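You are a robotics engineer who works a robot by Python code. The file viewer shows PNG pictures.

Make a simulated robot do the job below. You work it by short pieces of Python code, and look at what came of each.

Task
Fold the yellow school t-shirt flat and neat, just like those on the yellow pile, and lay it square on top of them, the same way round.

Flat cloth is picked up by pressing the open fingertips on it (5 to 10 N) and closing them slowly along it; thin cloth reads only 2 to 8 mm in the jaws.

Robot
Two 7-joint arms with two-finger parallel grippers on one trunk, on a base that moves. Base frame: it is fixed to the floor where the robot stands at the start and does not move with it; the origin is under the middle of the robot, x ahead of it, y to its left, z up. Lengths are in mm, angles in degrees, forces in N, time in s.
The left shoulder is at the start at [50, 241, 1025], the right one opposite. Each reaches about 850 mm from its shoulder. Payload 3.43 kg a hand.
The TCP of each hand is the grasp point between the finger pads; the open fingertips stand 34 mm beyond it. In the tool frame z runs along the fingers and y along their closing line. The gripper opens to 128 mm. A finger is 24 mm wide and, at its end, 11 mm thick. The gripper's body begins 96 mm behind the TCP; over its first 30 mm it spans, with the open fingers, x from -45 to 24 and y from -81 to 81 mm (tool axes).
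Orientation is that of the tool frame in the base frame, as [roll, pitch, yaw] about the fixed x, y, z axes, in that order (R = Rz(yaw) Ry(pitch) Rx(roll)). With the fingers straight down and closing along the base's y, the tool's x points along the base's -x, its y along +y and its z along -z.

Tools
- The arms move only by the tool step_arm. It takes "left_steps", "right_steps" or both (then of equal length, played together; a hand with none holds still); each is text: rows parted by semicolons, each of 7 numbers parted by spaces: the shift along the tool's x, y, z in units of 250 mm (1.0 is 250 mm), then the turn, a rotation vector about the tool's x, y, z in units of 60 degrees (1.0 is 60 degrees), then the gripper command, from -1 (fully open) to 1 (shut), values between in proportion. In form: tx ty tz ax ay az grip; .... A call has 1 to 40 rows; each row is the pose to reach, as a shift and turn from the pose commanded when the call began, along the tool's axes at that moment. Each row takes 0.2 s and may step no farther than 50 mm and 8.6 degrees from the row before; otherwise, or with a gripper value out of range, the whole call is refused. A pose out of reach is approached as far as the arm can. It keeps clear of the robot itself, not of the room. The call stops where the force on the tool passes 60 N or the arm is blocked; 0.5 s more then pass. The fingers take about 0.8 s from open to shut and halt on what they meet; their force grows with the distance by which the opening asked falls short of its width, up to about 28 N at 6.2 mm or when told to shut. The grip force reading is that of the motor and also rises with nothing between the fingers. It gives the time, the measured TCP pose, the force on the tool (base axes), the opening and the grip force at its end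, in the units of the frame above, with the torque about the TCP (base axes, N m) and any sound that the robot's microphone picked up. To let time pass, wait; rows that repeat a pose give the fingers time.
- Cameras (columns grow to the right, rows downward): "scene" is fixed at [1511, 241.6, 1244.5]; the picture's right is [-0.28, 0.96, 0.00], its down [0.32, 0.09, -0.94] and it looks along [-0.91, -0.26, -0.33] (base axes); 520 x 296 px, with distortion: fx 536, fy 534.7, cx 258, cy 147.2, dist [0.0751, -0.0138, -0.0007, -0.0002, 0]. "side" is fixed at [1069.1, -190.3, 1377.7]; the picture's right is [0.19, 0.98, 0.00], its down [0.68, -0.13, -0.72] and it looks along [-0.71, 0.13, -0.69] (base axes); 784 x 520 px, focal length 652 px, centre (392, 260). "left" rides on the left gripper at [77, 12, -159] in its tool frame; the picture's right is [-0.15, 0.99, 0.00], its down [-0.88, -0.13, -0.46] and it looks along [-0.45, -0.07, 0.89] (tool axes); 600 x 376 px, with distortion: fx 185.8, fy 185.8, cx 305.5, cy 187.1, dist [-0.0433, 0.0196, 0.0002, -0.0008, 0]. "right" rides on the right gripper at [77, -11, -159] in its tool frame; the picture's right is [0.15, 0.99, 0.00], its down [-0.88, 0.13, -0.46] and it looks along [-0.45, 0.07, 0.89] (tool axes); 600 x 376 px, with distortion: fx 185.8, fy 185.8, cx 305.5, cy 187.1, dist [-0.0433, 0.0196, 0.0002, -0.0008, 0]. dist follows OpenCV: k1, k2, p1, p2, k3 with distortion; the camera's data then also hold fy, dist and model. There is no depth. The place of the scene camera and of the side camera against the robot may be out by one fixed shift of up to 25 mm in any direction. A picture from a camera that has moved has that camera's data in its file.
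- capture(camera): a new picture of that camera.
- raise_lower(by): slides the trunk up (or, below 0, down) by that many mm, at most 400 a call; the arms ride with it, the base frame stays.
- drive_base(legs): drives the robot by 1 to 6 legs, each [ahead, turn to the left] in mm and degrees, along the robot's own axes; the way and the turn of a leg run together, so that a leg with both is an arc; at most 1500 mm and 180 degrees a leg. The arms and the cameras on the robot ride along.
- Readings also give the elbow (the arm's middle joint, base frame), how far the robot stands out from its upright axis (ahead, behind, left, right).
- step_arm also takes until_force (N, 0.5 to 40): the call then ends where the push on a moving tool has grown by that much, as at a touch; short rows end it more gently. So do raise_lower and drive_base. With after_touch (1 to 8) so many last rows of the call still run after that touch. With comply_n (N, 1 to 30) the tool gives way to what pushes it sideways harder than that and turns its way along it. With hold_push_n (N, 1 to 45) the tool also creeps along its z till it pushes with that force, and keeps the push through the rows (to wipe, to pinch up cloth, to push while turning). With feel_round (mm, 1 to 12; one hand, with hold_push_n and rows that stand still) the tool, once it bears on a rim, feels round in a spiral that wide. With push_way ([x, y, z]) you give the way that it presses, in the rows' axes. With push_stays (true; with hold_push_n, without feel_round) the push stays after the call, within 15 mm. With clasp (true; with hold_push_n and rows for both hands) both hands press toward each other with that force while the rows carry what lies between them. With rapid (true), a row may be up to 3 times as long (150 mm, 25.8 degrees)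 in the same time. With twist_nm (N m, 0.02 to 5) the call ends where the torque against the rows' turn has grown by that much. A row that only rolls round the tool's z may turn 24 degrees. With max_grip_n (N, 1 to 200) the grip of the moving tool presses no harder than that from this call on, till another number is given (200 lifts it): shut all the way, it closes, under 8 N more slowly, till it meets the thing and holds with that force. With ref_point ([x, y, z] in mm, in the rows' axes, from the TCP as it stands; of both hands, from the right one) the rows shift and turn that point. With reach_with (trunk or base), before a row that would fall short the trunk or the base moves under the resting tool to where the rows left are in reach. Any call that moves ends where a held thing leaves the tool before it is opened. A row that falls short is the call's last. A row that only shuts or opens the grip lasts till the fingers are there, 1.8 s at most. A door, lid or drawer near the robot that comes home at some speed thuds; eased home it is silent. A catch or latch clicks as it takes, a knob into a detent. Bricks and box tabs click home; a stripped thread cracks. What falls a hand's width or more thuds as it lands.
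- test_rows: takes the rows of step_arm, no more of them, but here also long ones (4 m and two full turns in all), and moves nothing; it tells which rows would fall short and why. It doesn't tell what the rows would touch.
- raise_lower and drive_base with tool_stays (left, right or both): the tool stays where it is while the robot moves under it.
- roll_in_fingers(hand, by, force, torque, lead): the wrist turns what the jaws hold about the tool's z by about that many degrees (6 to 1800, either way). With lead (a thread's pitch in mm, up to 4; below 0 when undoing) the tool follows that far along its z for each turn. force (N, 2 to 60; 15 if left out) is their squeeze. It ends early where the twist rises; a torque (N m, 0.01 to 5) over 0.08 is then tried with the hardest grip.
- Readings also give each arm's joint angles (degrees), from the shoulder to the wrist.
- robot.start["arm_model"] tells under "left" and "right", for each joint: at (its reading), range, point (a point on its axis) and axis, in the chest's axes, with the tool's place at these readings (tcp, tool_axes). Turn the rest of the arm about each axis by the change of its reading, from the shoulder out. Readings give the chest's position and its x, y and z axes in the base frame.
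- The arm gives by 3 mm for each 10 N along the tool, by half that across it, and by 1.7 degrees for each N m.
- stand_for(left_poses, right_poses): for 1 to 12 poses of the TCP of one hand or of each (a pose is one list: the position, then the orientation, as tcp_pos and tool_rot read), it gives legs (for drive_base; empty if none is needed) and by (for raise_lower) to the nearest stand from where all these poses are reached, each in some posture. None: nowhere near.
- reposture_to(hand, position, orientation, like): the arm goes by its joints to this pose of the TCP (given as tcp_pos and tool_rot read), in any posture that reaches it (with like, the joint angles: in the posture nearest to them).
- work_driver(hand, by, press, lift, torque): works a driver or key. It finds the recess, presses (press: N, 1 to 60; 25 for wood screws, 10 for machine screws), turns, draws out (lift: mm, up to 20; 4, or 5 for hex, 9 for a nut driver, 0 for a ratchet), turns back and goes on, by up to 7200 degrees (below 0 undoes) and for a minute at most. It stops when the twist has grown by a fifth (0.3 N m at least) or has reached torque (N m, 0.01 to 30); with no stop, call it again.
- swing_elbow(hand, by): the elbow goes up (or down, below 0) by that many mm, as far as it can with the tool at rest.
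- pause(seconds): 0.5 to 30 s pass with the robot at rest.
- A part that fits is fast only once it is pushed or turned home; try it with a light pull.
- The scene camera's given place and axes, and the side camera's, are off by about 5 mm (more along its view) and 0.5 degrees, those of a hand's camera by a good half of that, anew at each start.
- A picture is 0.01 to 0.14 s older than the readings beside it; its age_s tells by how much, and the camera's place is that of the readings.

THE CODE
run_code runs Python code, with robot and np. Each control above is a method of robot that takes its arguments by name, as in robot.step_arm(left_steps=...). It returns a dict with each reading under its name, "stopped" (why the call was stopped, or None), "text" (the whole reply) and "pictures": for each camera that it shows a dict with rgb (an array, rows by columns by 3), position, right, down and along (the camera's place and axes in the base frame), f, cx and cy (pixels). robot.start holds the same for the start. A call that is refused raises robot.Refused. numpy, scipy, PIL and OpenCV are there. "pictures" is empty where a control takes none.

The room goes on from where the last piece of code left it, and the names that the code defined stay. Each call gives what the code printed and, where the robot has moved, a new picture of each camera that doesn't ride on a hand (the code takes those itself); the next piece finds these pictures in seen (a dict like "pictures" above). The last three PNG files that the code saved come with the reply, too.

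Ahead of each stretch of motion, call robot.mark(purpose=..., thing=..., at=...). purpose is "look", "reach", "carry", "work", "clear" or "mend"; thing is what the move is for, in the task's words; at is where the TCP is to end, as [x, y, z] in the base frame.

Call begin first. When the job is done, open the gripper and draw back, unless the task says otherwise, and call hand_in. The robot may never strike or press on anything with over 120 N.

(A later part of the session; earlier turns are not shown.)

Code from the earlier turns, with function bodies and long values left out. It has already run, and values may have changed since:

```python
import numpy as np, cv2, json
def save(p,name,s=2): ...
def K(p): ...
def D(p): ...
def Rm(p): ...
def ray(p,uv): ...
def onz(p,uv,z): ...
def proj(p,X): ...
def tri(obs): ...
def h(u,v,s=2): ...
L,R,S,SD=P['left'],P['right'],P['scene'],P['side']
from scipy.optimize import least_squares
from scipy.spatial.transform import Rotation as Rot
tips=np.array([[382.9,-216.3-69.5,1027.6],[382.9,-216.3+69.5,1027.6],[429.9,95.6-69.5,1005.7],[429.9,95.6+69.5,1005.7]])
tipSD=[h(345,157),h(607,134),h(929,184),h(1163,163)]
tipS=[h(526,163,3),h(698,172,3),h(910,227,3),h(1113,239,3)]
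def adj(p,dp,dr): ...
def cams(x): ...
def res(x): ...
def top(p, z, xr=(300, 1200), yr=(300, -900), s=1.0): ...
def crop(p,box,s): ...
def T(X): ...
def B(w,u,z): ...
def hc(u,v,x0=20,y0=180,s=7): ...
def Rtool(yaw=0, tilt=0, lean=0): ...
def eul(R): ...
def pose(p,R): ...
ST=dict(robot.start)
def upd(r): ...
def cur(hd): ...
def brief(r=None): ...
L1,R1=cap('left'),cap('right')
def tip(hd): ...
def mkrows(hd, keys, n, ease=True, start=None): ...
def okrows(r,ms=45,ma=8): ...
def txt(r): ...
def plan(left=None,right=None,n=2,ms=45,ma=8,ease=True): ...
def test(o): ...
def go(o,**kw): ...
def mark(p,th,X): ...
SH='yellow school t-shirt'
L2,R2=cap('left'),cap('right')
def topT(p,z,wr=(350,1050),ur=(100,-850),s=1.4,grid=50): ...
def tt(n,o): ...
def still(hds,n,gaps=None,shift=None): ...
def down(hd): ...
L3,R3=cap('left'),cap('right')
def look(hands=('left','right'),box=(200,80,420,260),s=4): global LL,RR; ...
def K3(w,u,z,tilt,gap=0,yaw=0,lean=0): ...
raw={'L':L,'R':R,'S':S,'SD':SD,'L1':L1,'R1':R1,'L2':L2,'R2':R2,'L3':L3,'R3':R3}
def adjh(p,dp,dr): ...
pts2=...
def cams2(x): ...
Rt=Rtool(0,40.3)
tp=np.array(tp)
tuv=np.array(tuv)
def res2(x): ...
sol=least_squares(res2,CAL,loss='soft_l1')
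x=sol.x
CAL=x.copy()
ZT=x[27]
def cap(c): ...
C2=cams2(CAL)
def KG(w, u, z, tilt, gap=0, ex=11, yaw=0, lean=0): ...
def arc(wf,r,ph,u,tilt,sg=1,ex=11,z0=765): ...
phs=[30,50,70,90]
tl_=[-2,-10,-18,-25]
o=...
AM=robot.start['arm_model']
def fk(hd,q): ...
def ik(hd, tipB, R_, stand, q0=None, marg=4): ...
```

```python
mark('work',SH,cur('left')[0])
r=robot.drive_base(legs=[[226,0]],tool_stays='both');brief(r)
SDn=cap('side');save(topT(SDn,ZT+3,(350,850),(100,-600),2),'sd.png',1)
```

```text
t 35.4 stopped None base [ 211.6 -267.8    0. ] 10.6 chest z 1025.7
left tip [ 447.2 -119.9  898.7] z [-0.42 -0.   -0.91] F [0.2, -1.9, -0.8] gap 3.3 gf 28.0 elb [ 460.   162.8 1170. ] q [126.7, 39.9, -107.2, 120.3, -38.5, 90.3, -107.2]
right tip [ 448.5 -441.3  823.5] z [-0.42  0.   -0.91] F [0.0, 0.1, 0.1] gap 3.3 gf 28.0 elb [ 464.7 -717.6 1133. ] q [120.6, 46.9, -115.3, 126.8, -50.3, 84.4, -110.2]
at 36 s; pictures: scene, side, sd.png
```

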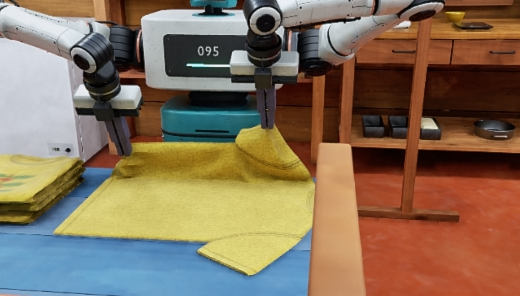

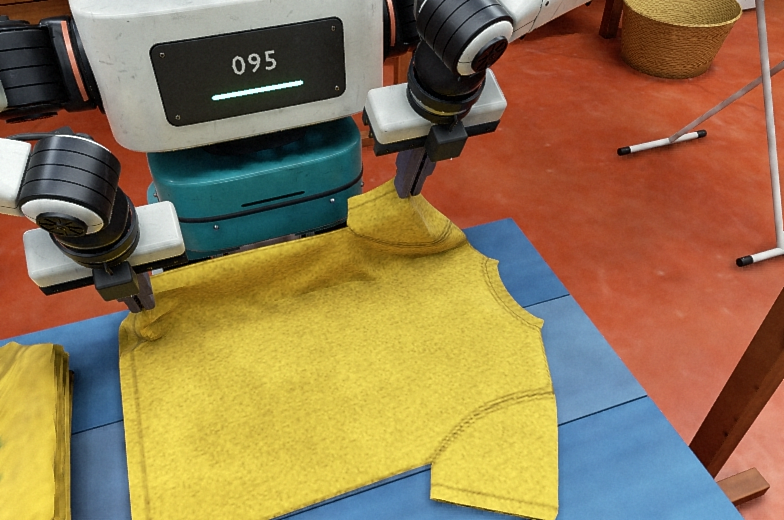

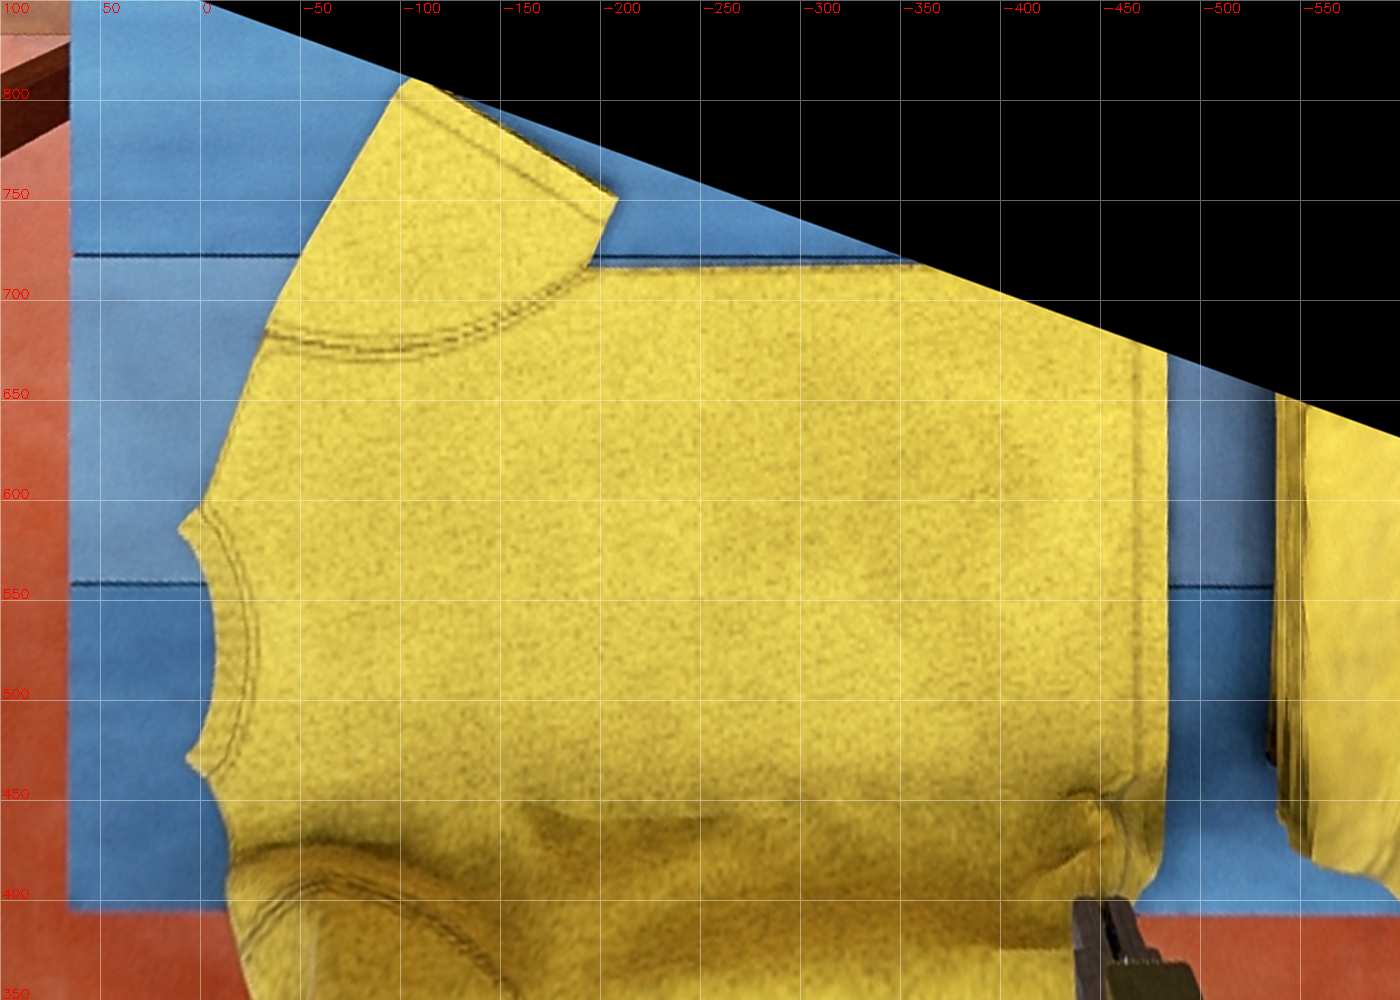

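```python
o=plan(left=[KG(485,-120,893,-33),KG(528,-120,864,-41),KG(555,-120,826,-47),KG(566,-120,792,-50)],
       right=[KG(458,-442,825,-33),KG(474,-442,816,-41),KG(485,-442,804,-47),KG(490,-442,792,-50)],ms=22,ma=4)
test(o)
mark('work',SH,B(595,-120,805))
go(o);look(box=(130,0,470,260),s=3)
SDn=cap('side');save(topT(SDn,ZT+6,(350,850),(100,-600),2),'sd.png',1)
save(np.vstack([topT(LL,ZT+6,(350,650),(100,-600),2),topT(RR,ZT+6,(350,650),(100,-600),2)]),'t.png',1)
```

```text
14 rows: every row is in reach
t 39.2 stopped None base [ 211.7 -267.8    0. ] 10.6 chest z 1026.2
left tip [ 573.5 -120.2  783.9] z [-0.76  0.   -0.64] F [-1.3, -0.1, -2.8] gap 3.3 gf 28.2 elb [ 556.9   59.  1050. ] q [96.2, 18.1, -115.9, 65.5, -40.8, 108.8, -137.2]
right tip [ 497.1 -441.2  783.1] z [-0.77  0.   -0.64] F [-0.3, -1.2, 0.6] gap 3.3 gf 27.9 elb [ 530.6 -658.8 1071. ] q [101.6, 33.4, -119.4, 92.6, -40.8, 98.6, -130.1]
at 39 s; pictures: scene, side, sd.png, t.png
```

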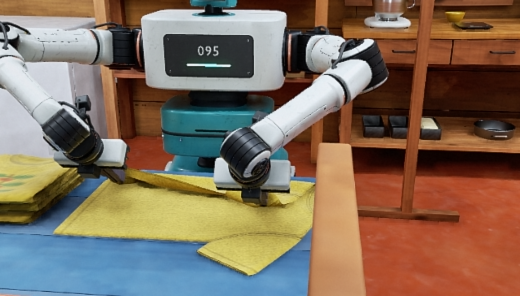

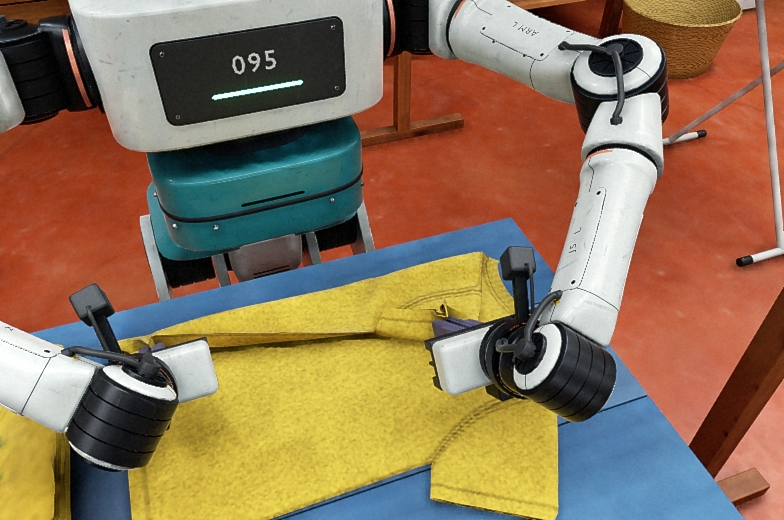

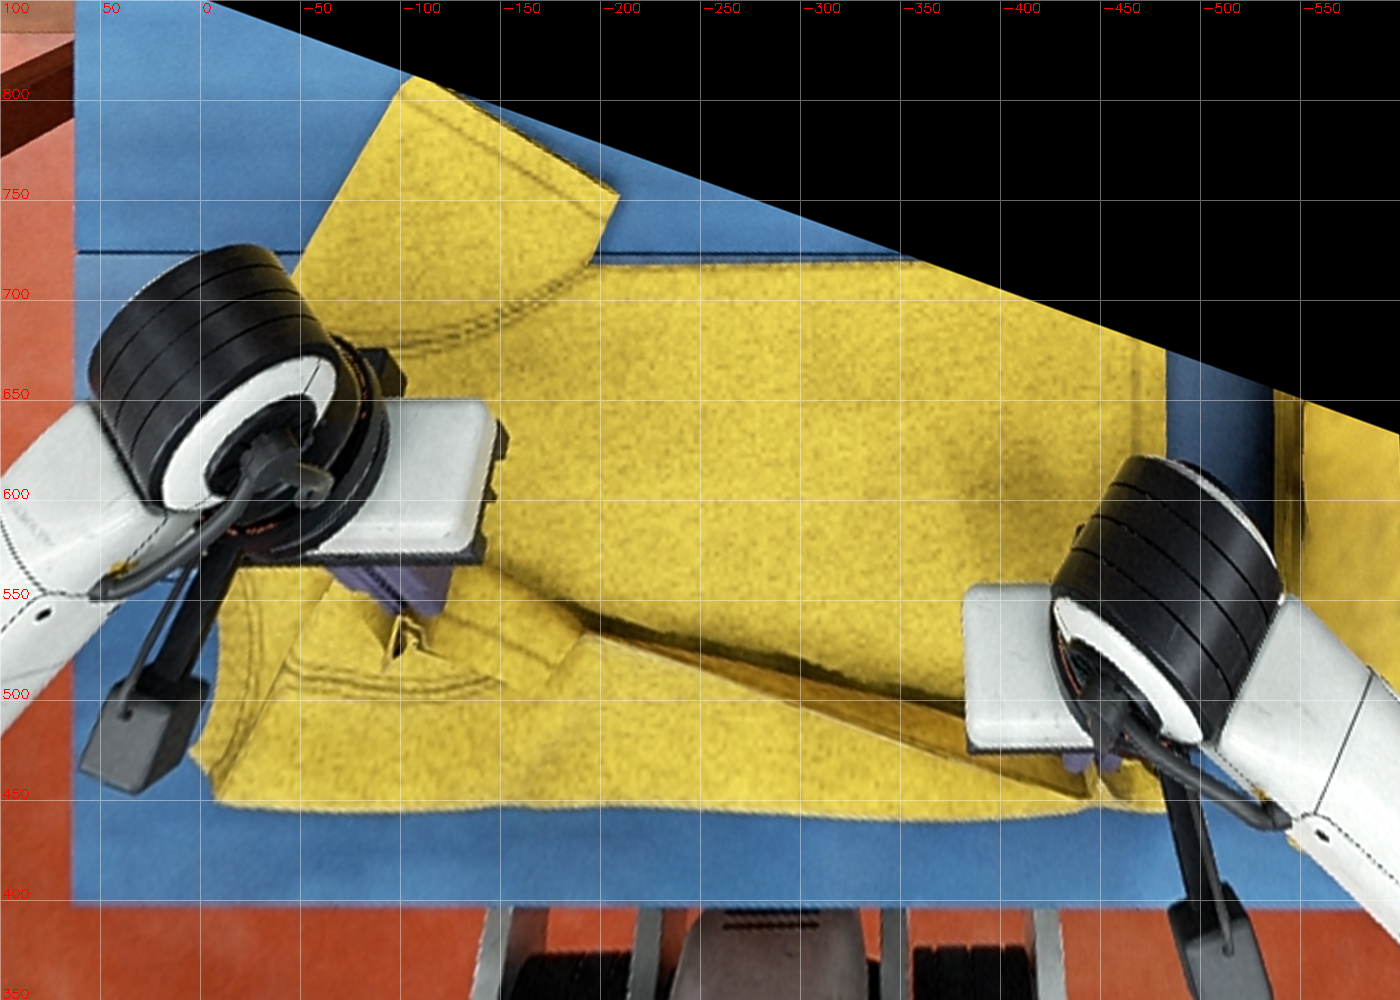

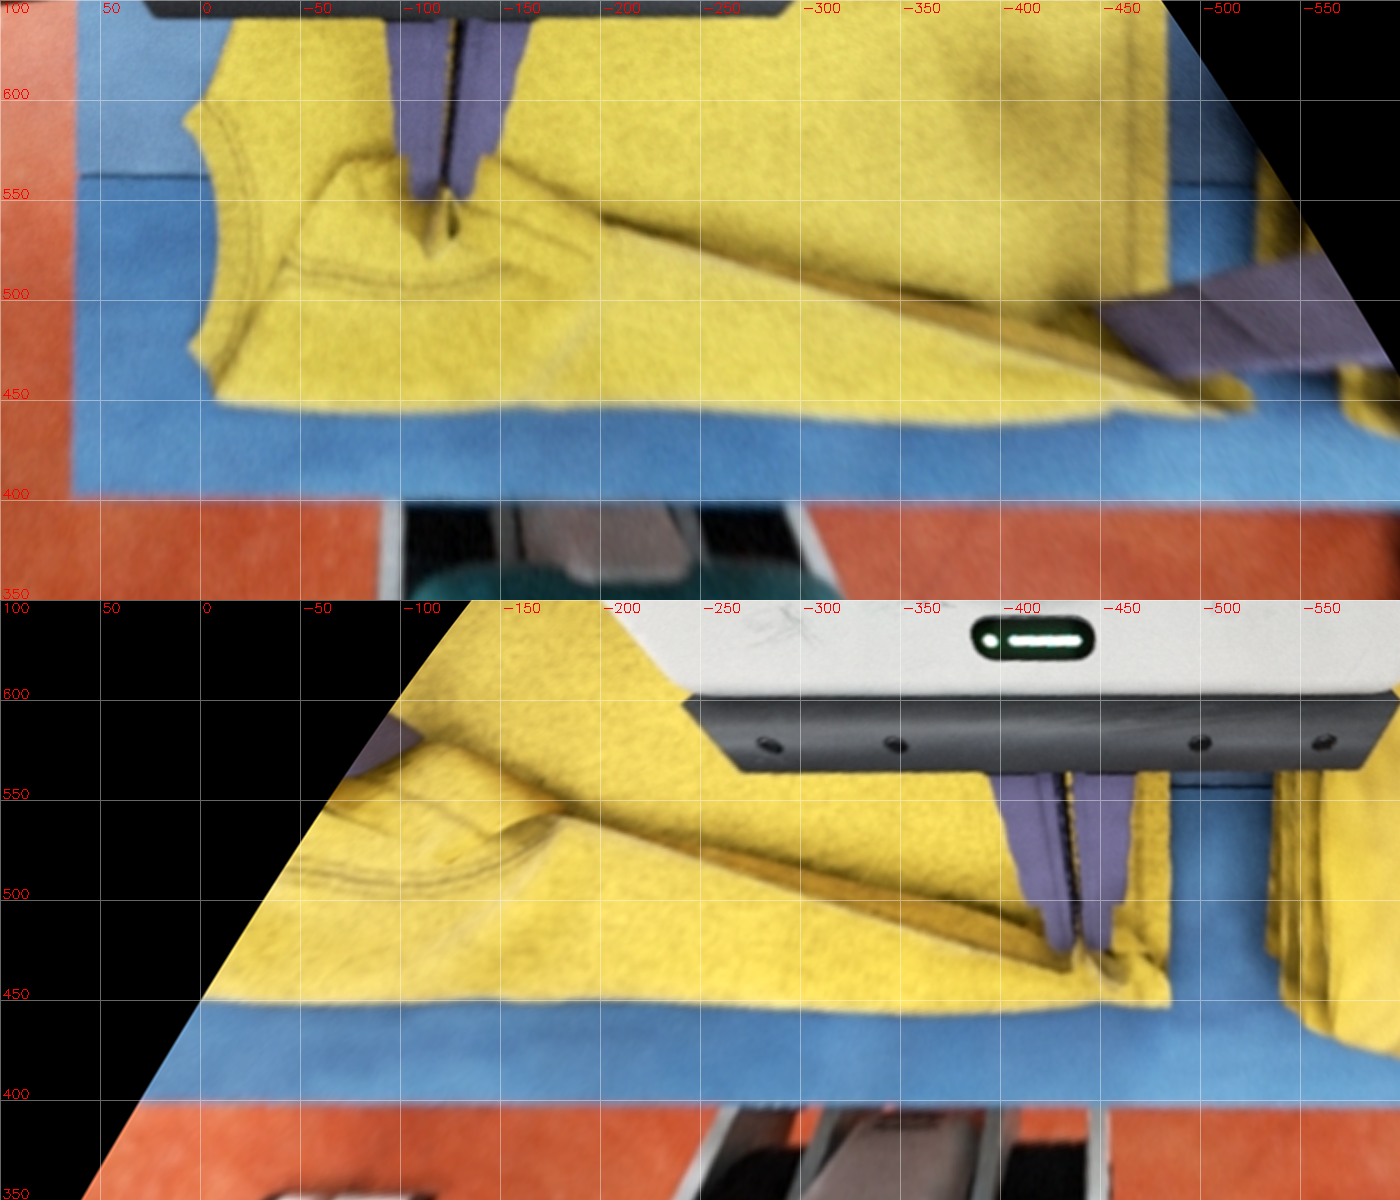

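```python
save(crop(LL,(60,40,480,260),3),'a.png',1);save(crop(RR,(180,40,600,260),3),'b.png',1);save(crop(cap('scene'),(60,140,320,240),6),'c.png',1)
```

```text
at 39 s; pictures: a.png, b.png, c.png
```

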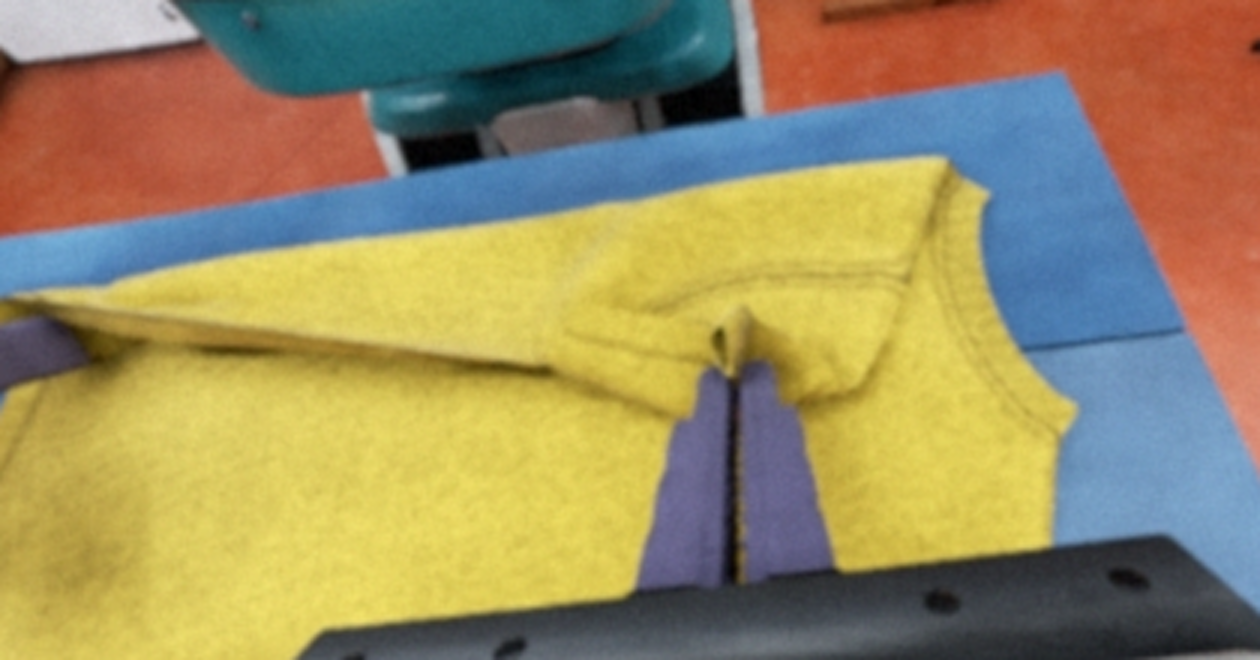

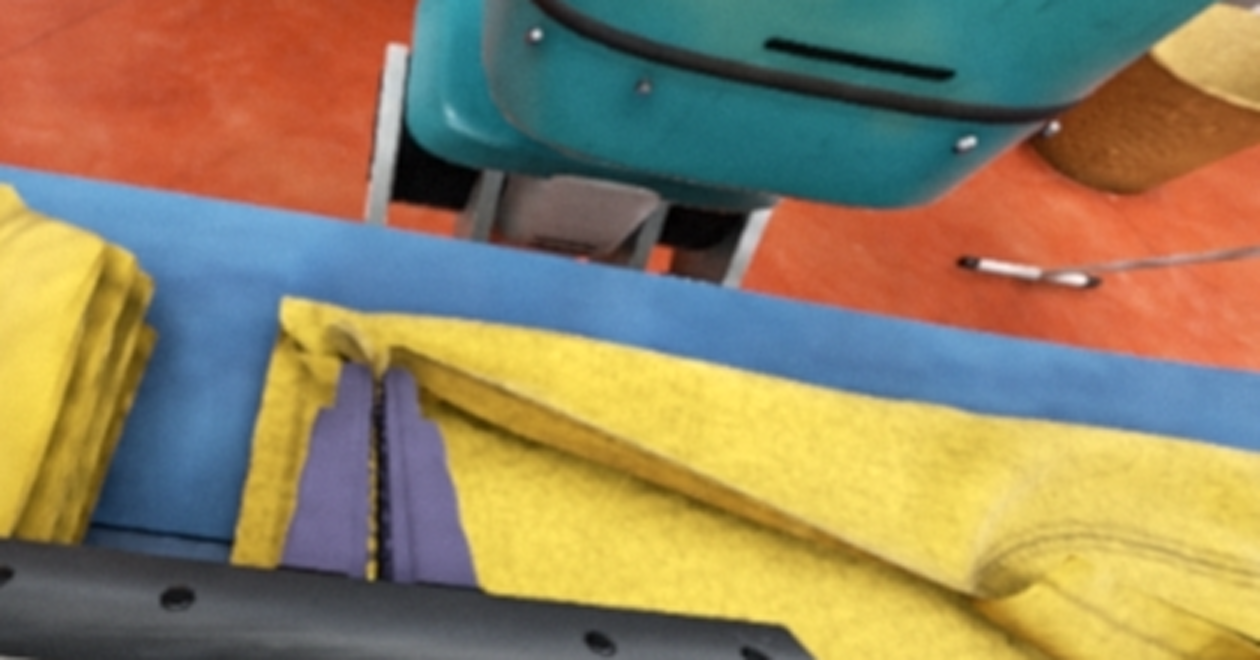

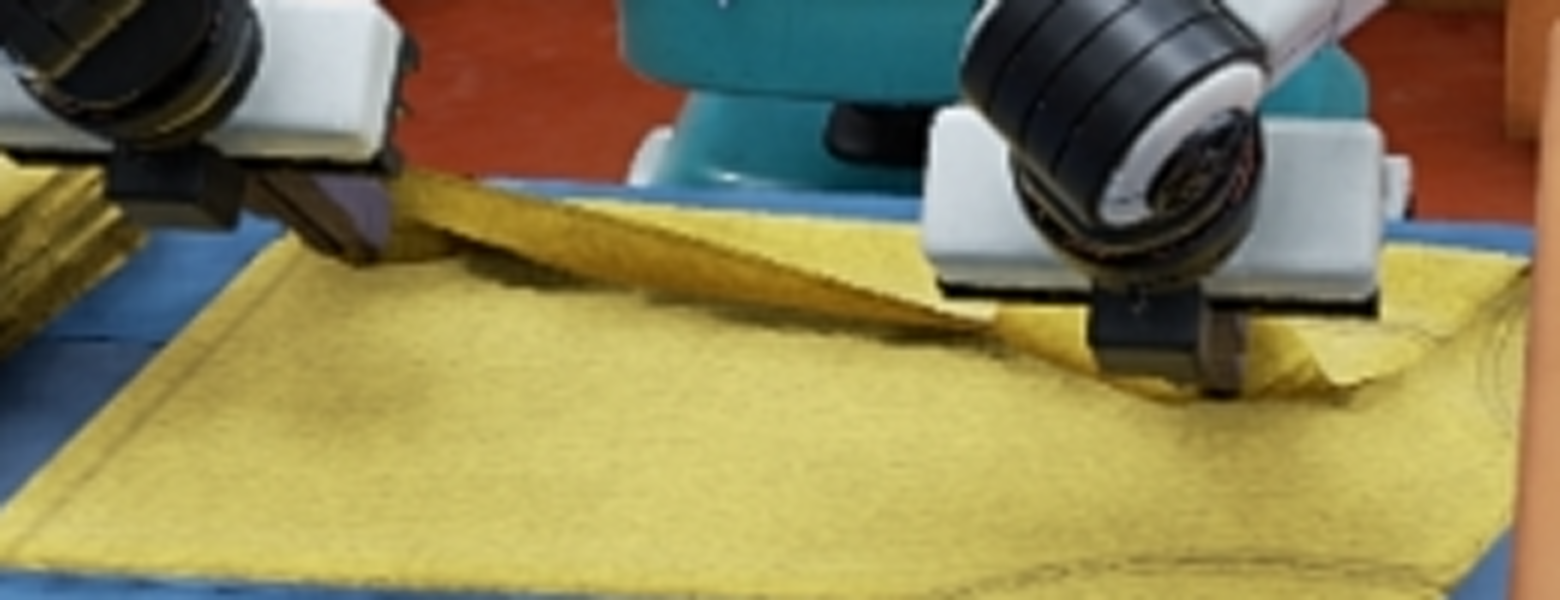

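```python
c=C2
tt('pile collarL',[(c['R2'],h(386,111)),(c['L1'],h(268,349)),(c['R1'],h(515,320)),(c['R3'],h(14,166)),(c['SD'],h(25,684))])
tt('pile collarR',[(c['R2'],h(150,69)),(c['L1'],h(181,362)),(c['R1'],h(422,309)),(c['L'],hc(213,308))])
tt('pile shR',[(c['R2'],h(102,113)),(c['L1'],h(157,385)),(c['R1'],h(383,328)),(c['L'],hc(172,385))])
tt('pile shL',[(c['R2'],h(476,181)),(c['R3'],h(318,298)),(c['SD'],h(106,687)),(c['S'],h(238,473,3))])
tt('pile farR',[(c['R2'],h(325,357)),(c['L1'],h(260,511)),(c['L'],hc(620,722))])
tt('red1',[(c['R2'],h(387,310)),(c['L1'],h(289,459)),(c['R1'],h(468,426)),(c['L'],hc(650,552)),(c['S'],h(12,539,3))])
save(np.hstack([topT(c[k],812,(400,750),(-490,-780),2,25) for k in ['R2','L1','R1']]),'a.png',1)
save(np.hstack([topT(c[k],812,(400,750),(-490,-780),2,25) for k in ['L','S','SD']]),'b.png',1)
```

```text
pile collarL [ 446.4 -581.3  808.4] [array([ 1.6, -0.2]), array([-1.7,  0.4]), array([-0.5, -0.1]), array([10.9,  0.4]), array([ 0.7, -0.4])]
pile collarR [ 447.8 -686.4  811.7] [array([ 2.2, -0.3]), array([-0.9,  0.4]), array([-0. , -0.4]), array([0.2, 0.2])]
pile shR [ 473.4 -730.6  813.8] [array([-1.5, -1. ]), array([-0.,  1.]), array([ 0.7, -2. ]), array([0.3, 1.1])]
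pile shL [ 471.7 -537.9  816. ] [array([ 1.1, -0.4]), array([ 0.7, -0.4]), array([-0.3,  0. ]), array([-0.6, -0.3])]
pile farR [ 680.2 -720.1  819.8] [array([ 0.7, -0.7]), array([-0.3,  0.3]), array([-0.3,  0.3])]
red1 [ 601.2 -634.5  813.3] [array([ 0.3, -0.5]), array([-0.1,  0.6]), array([ 0.2, -0.7]), array([0.4, 0.1]), array([-0.4, -0.6])]
at 39 s; pictures: a.png, b.png
```

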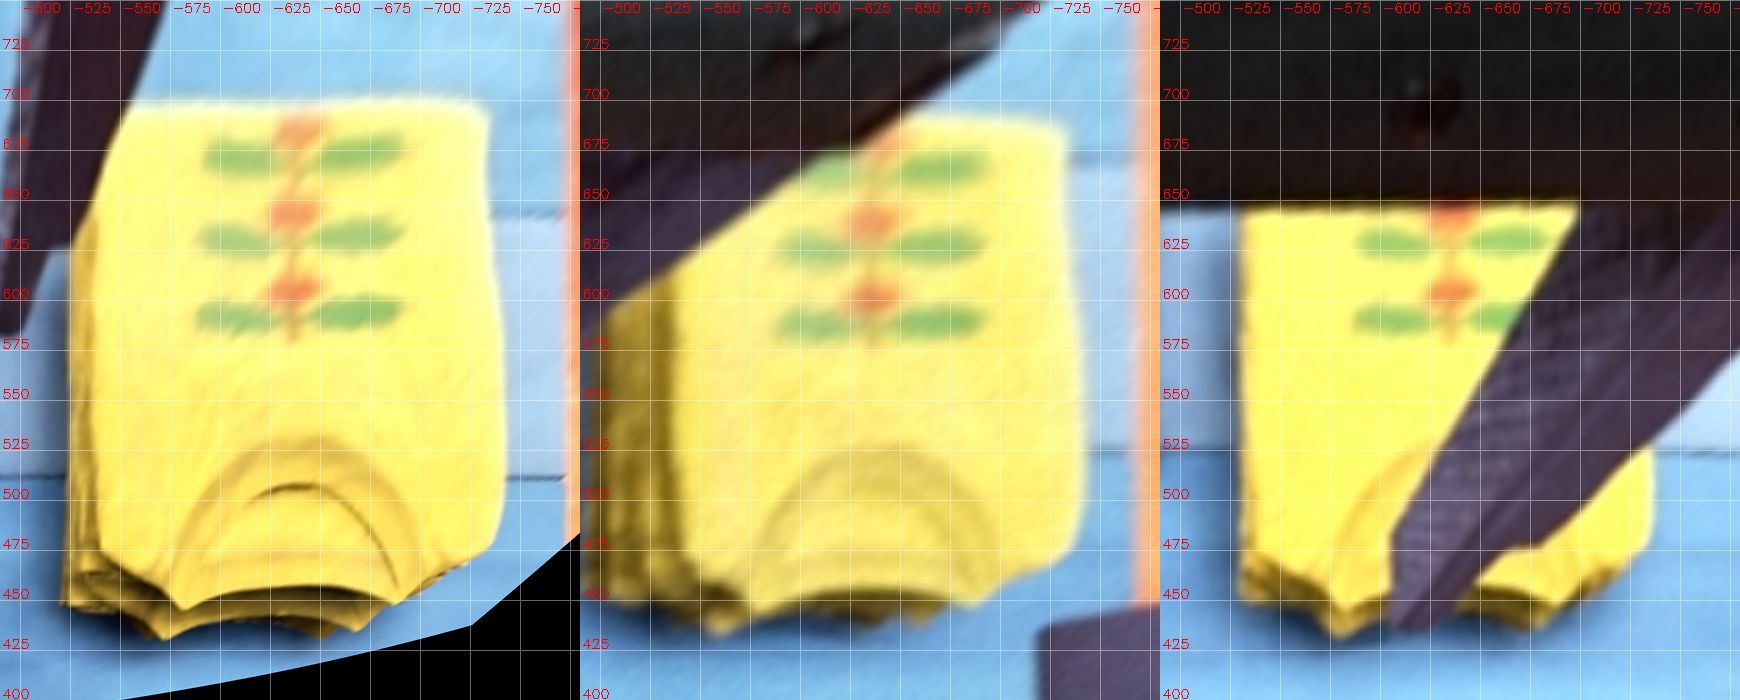

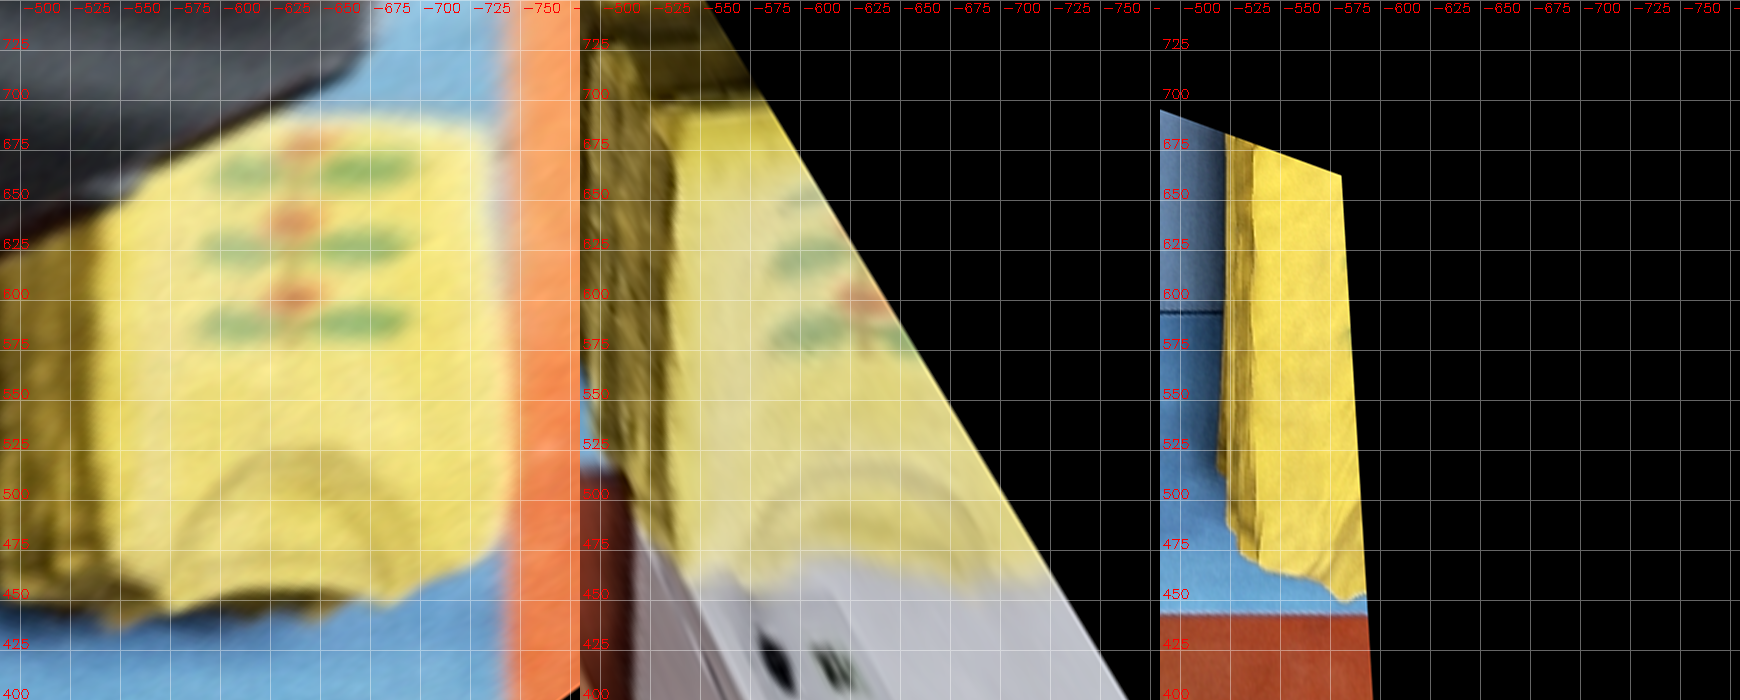

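```python
o=plan(left=[KG(538,-120,832,-48),KG(490,-120,872,-43),KG(432,-120,888,-38),KG(467,-120,880,-42),KG(505,-120,853,-47),KG(530,-120,821,-52),KG(541,-120,795,-55)],
       right=[KG(474,-442,803,-48),KG(450,-442,812,-43),KG(424,-442,813,-38),KG(441,-442,811,-42),KG(453,-442,804,-47),KG(460,-442,797,-52),KG(464,-442,792,-55)],ms=22,ma=4)
test(o)
mark('mend',SH,B(575,-120,806))
go(o)
def views(z=ZT+6,wr=(350,750),ur=(100,-600)):
    global LL,RR,SDn,Sn
    LL,RR,SDn,Sn=cap('left'),cap('right'),cap('side'),cap('scene')
    save(topT(SDn,z,wr,ur,2),'sd.png',1)
    save(np.vstack([topT(LL,z,wr,ur,2),topT(RR,z,wr,ur,2)]),'t.png',1)
views(wr=(380,650));save(crop(Sn,(60,140,320,240),6),'c.png',1)
```

```text
32 rows: every row is in reach
t 46.0 stopped None base [ 211.7 -267.8    0. ] 10.6 chest z 1024.5
left tip [ 546.8 -119.6  785.7] z [-0.82  0.   -0.57] F [-0.5, -2.3, -1.1] gap 3.3 gf 27.6 elb [ 555.9   65.3 1043.1] q [95.3, 19.3, -116.7, 68.9, -37.6, 109.7, -135.9]
right tip [ 470.2 -442.5  783.4] z [-0.81  0.   -0.58] F [-0.7, -0.7, 1.7] gap 3.3 gf 28.6 elb [ 528.8 -663.6 1065. ] q [101.0, 34.4, -120.8, 95.8, -38.4, 98.3, -129.0]
at 46 s; pictures: scene, side, sd.png, t.png, c.png
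```

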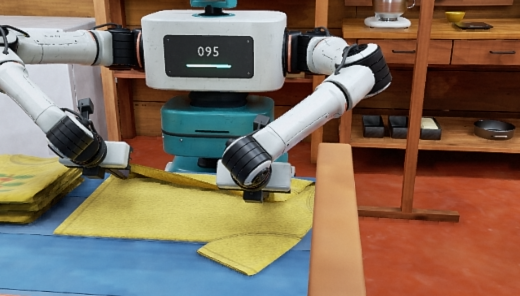

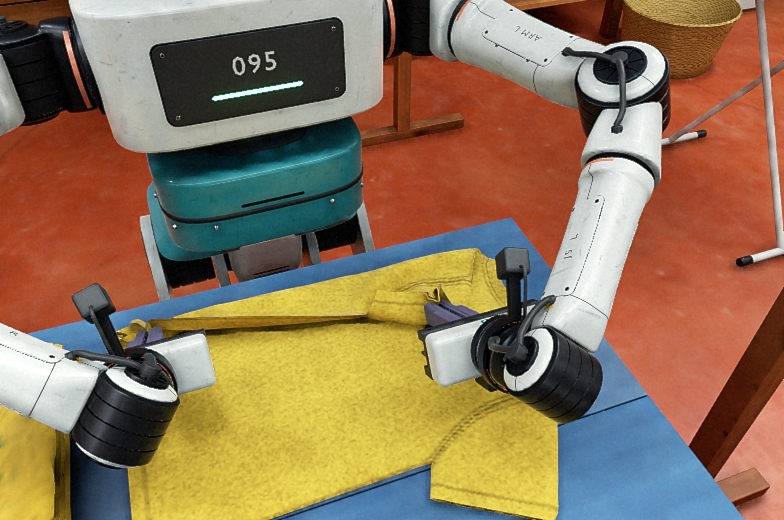

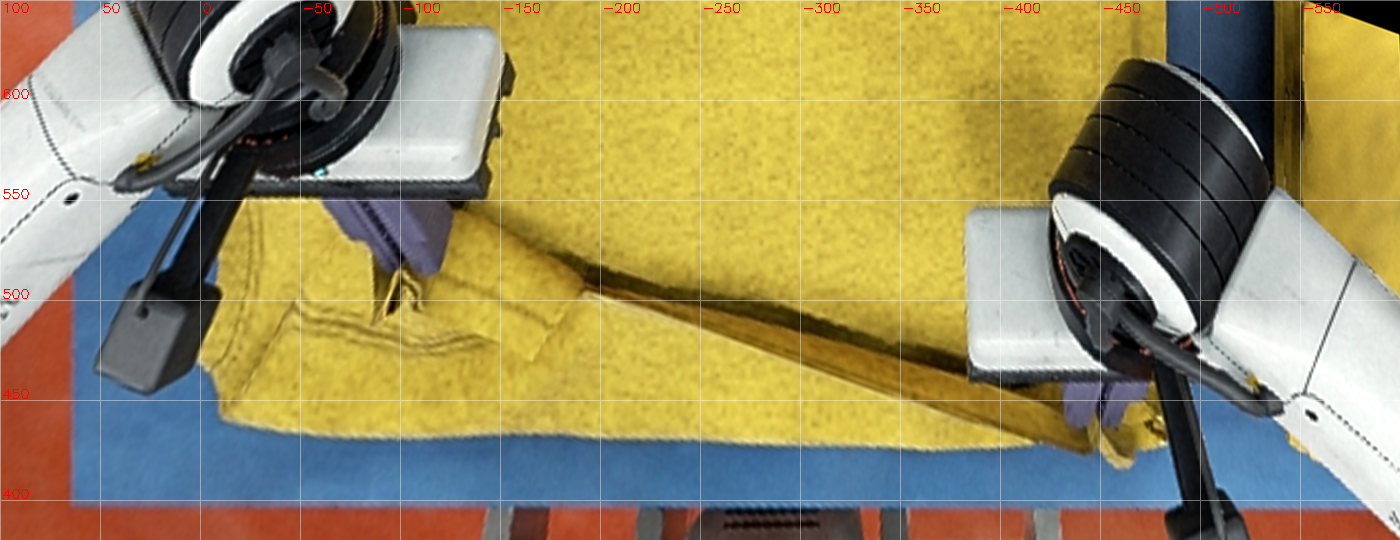

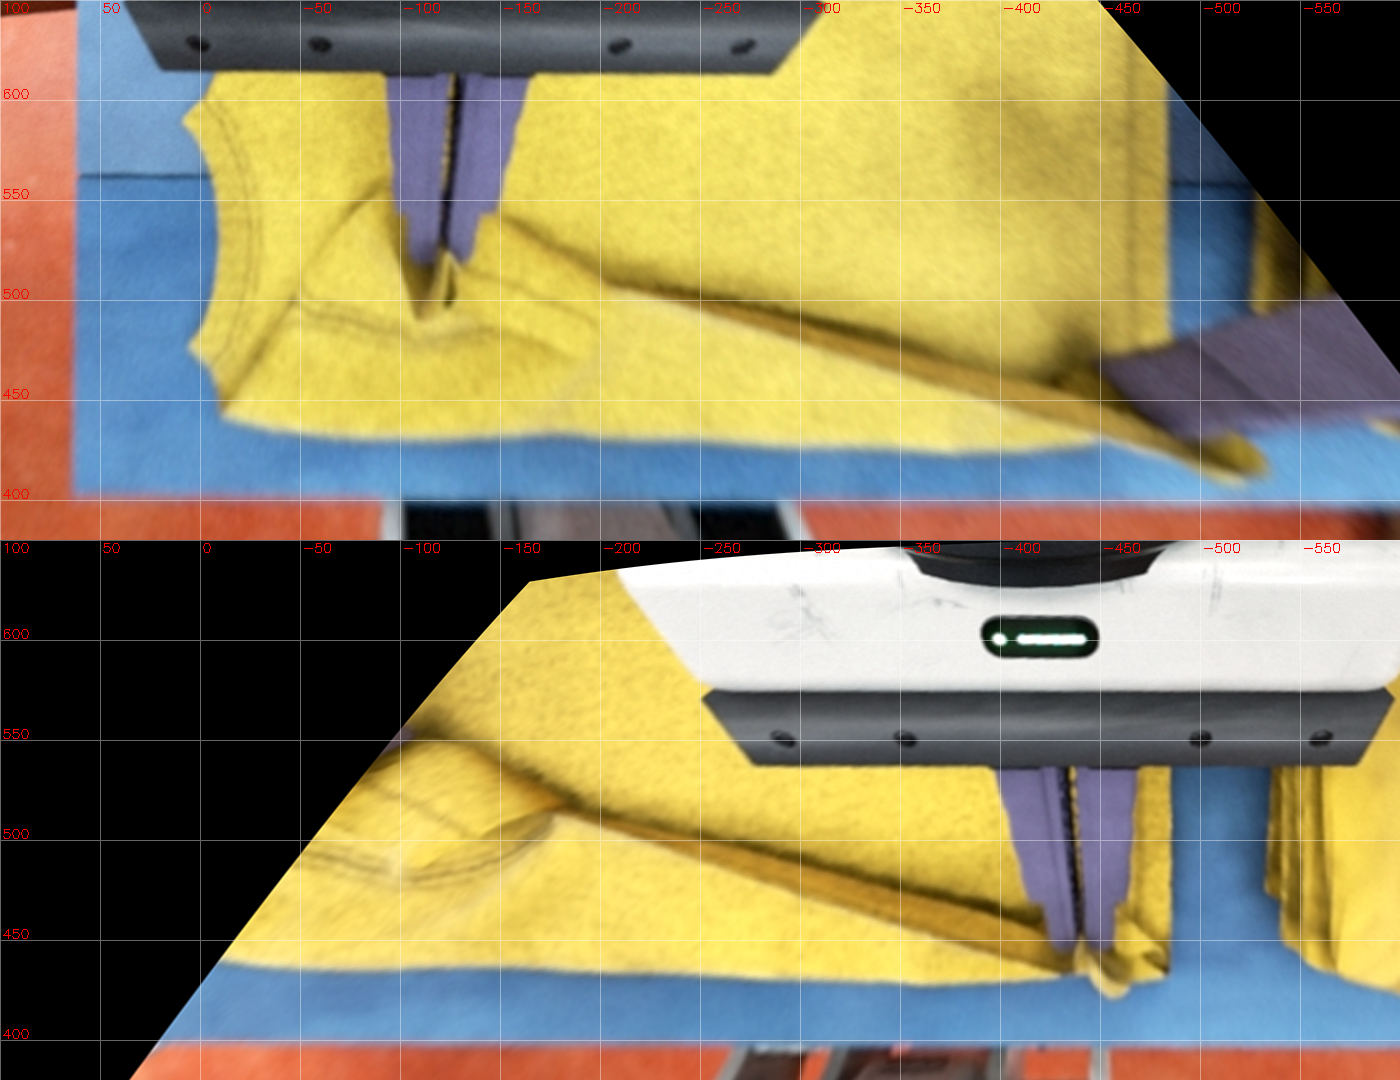

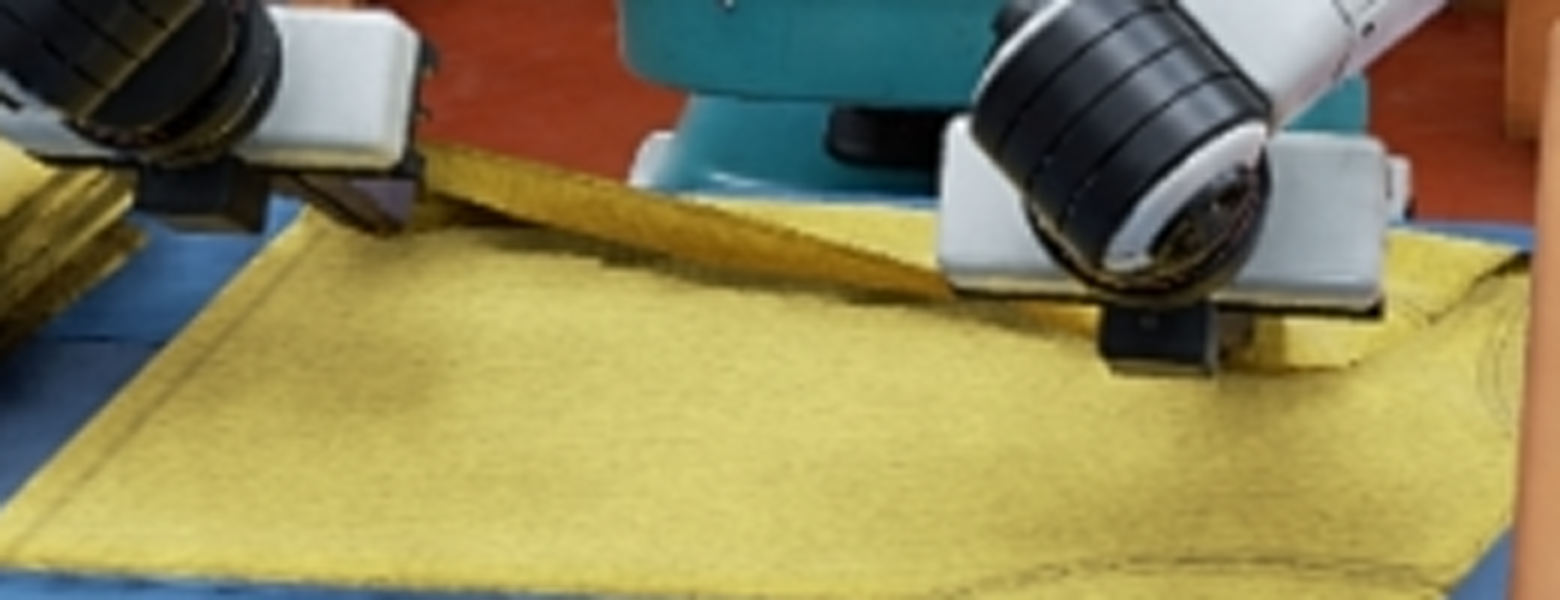

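```python
o=plan(left=[KG(556,-120,791,-57),KG(567,-120,787,-58)],right=[KG(472,-442,789,-57),KG(479,-442,786,-58)],n=5,ms=10,ma=3)
mark('work',SH,B(602,-120,796));go(o)
o=plan(left=[KG(569,-120,787,-58,30),KG(590,-120,792,-56,42),KG(640,-120,825,-42,42)],right=[KG(481,-442,786,-58,30),KG(505,-442,792,-56,42),KG(560,-442,825,-42,42)],n=10,ms=22,ma=4)
test(o)
mark('clear',SH,B(670,-120,843));go(o)
views(wr=(380,650));save(crop(Sn,(60,140,320,240),6),'c.png',1)
```

```text
t 47.4 stopped None base [ 211.7 -267.8    0. ] 10.6 chest z 1027.7
left tip [ 573.  -120.5  777.7] z [-0.84 -0.   -0.54] F [-0.7, 0.6, -2.4] gap 3.3 gf 27.8 elb [ 565.    29.2 1033. ] q [92.9, 12.2, -121.9, 54.2, -34.8, 114.7, -143.2]
right tip [ 484.9 -442.2  776.6] z [-0.85 -0.   -0.53] F [0.8, -0.5, -0.1] gap 3.3 gf 27.6 elb [ 539.7 -647.2 1051. ] q [97.0, 30.9, -120.9, 87.6, -37.5, 102.3, -132.5]
12 rows: every row is in reach
t 50.5 stopped None base [ 211.7 -267.8    0. ] 10.6 chest z 1025.5
left tip [ 648.8 -119.7  816.8] z [-0.67  0.   -0.74] F [-0.3, -0.7, -3.0] gap 42.5 gf 0.2 elb [ 563.2    1.1 1080. ] q [102.5, 6.8, -128.2, 44.0, -34.3, 113.2, -150.7]
right tip [ 568.3 -442.4  817.7] z [-0.67 -0.   -0.74] F [0.1, -2.0, 0.8] gap 40.3 gf 0.0 elb [ 535.8 -640.4 1094. ] q [106.2, 29.5, -117.1, 81.2, -42.5, 103.9, -133.9]
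at 50 s; pictures: scene, side, sd.png, t.png, c.png
```

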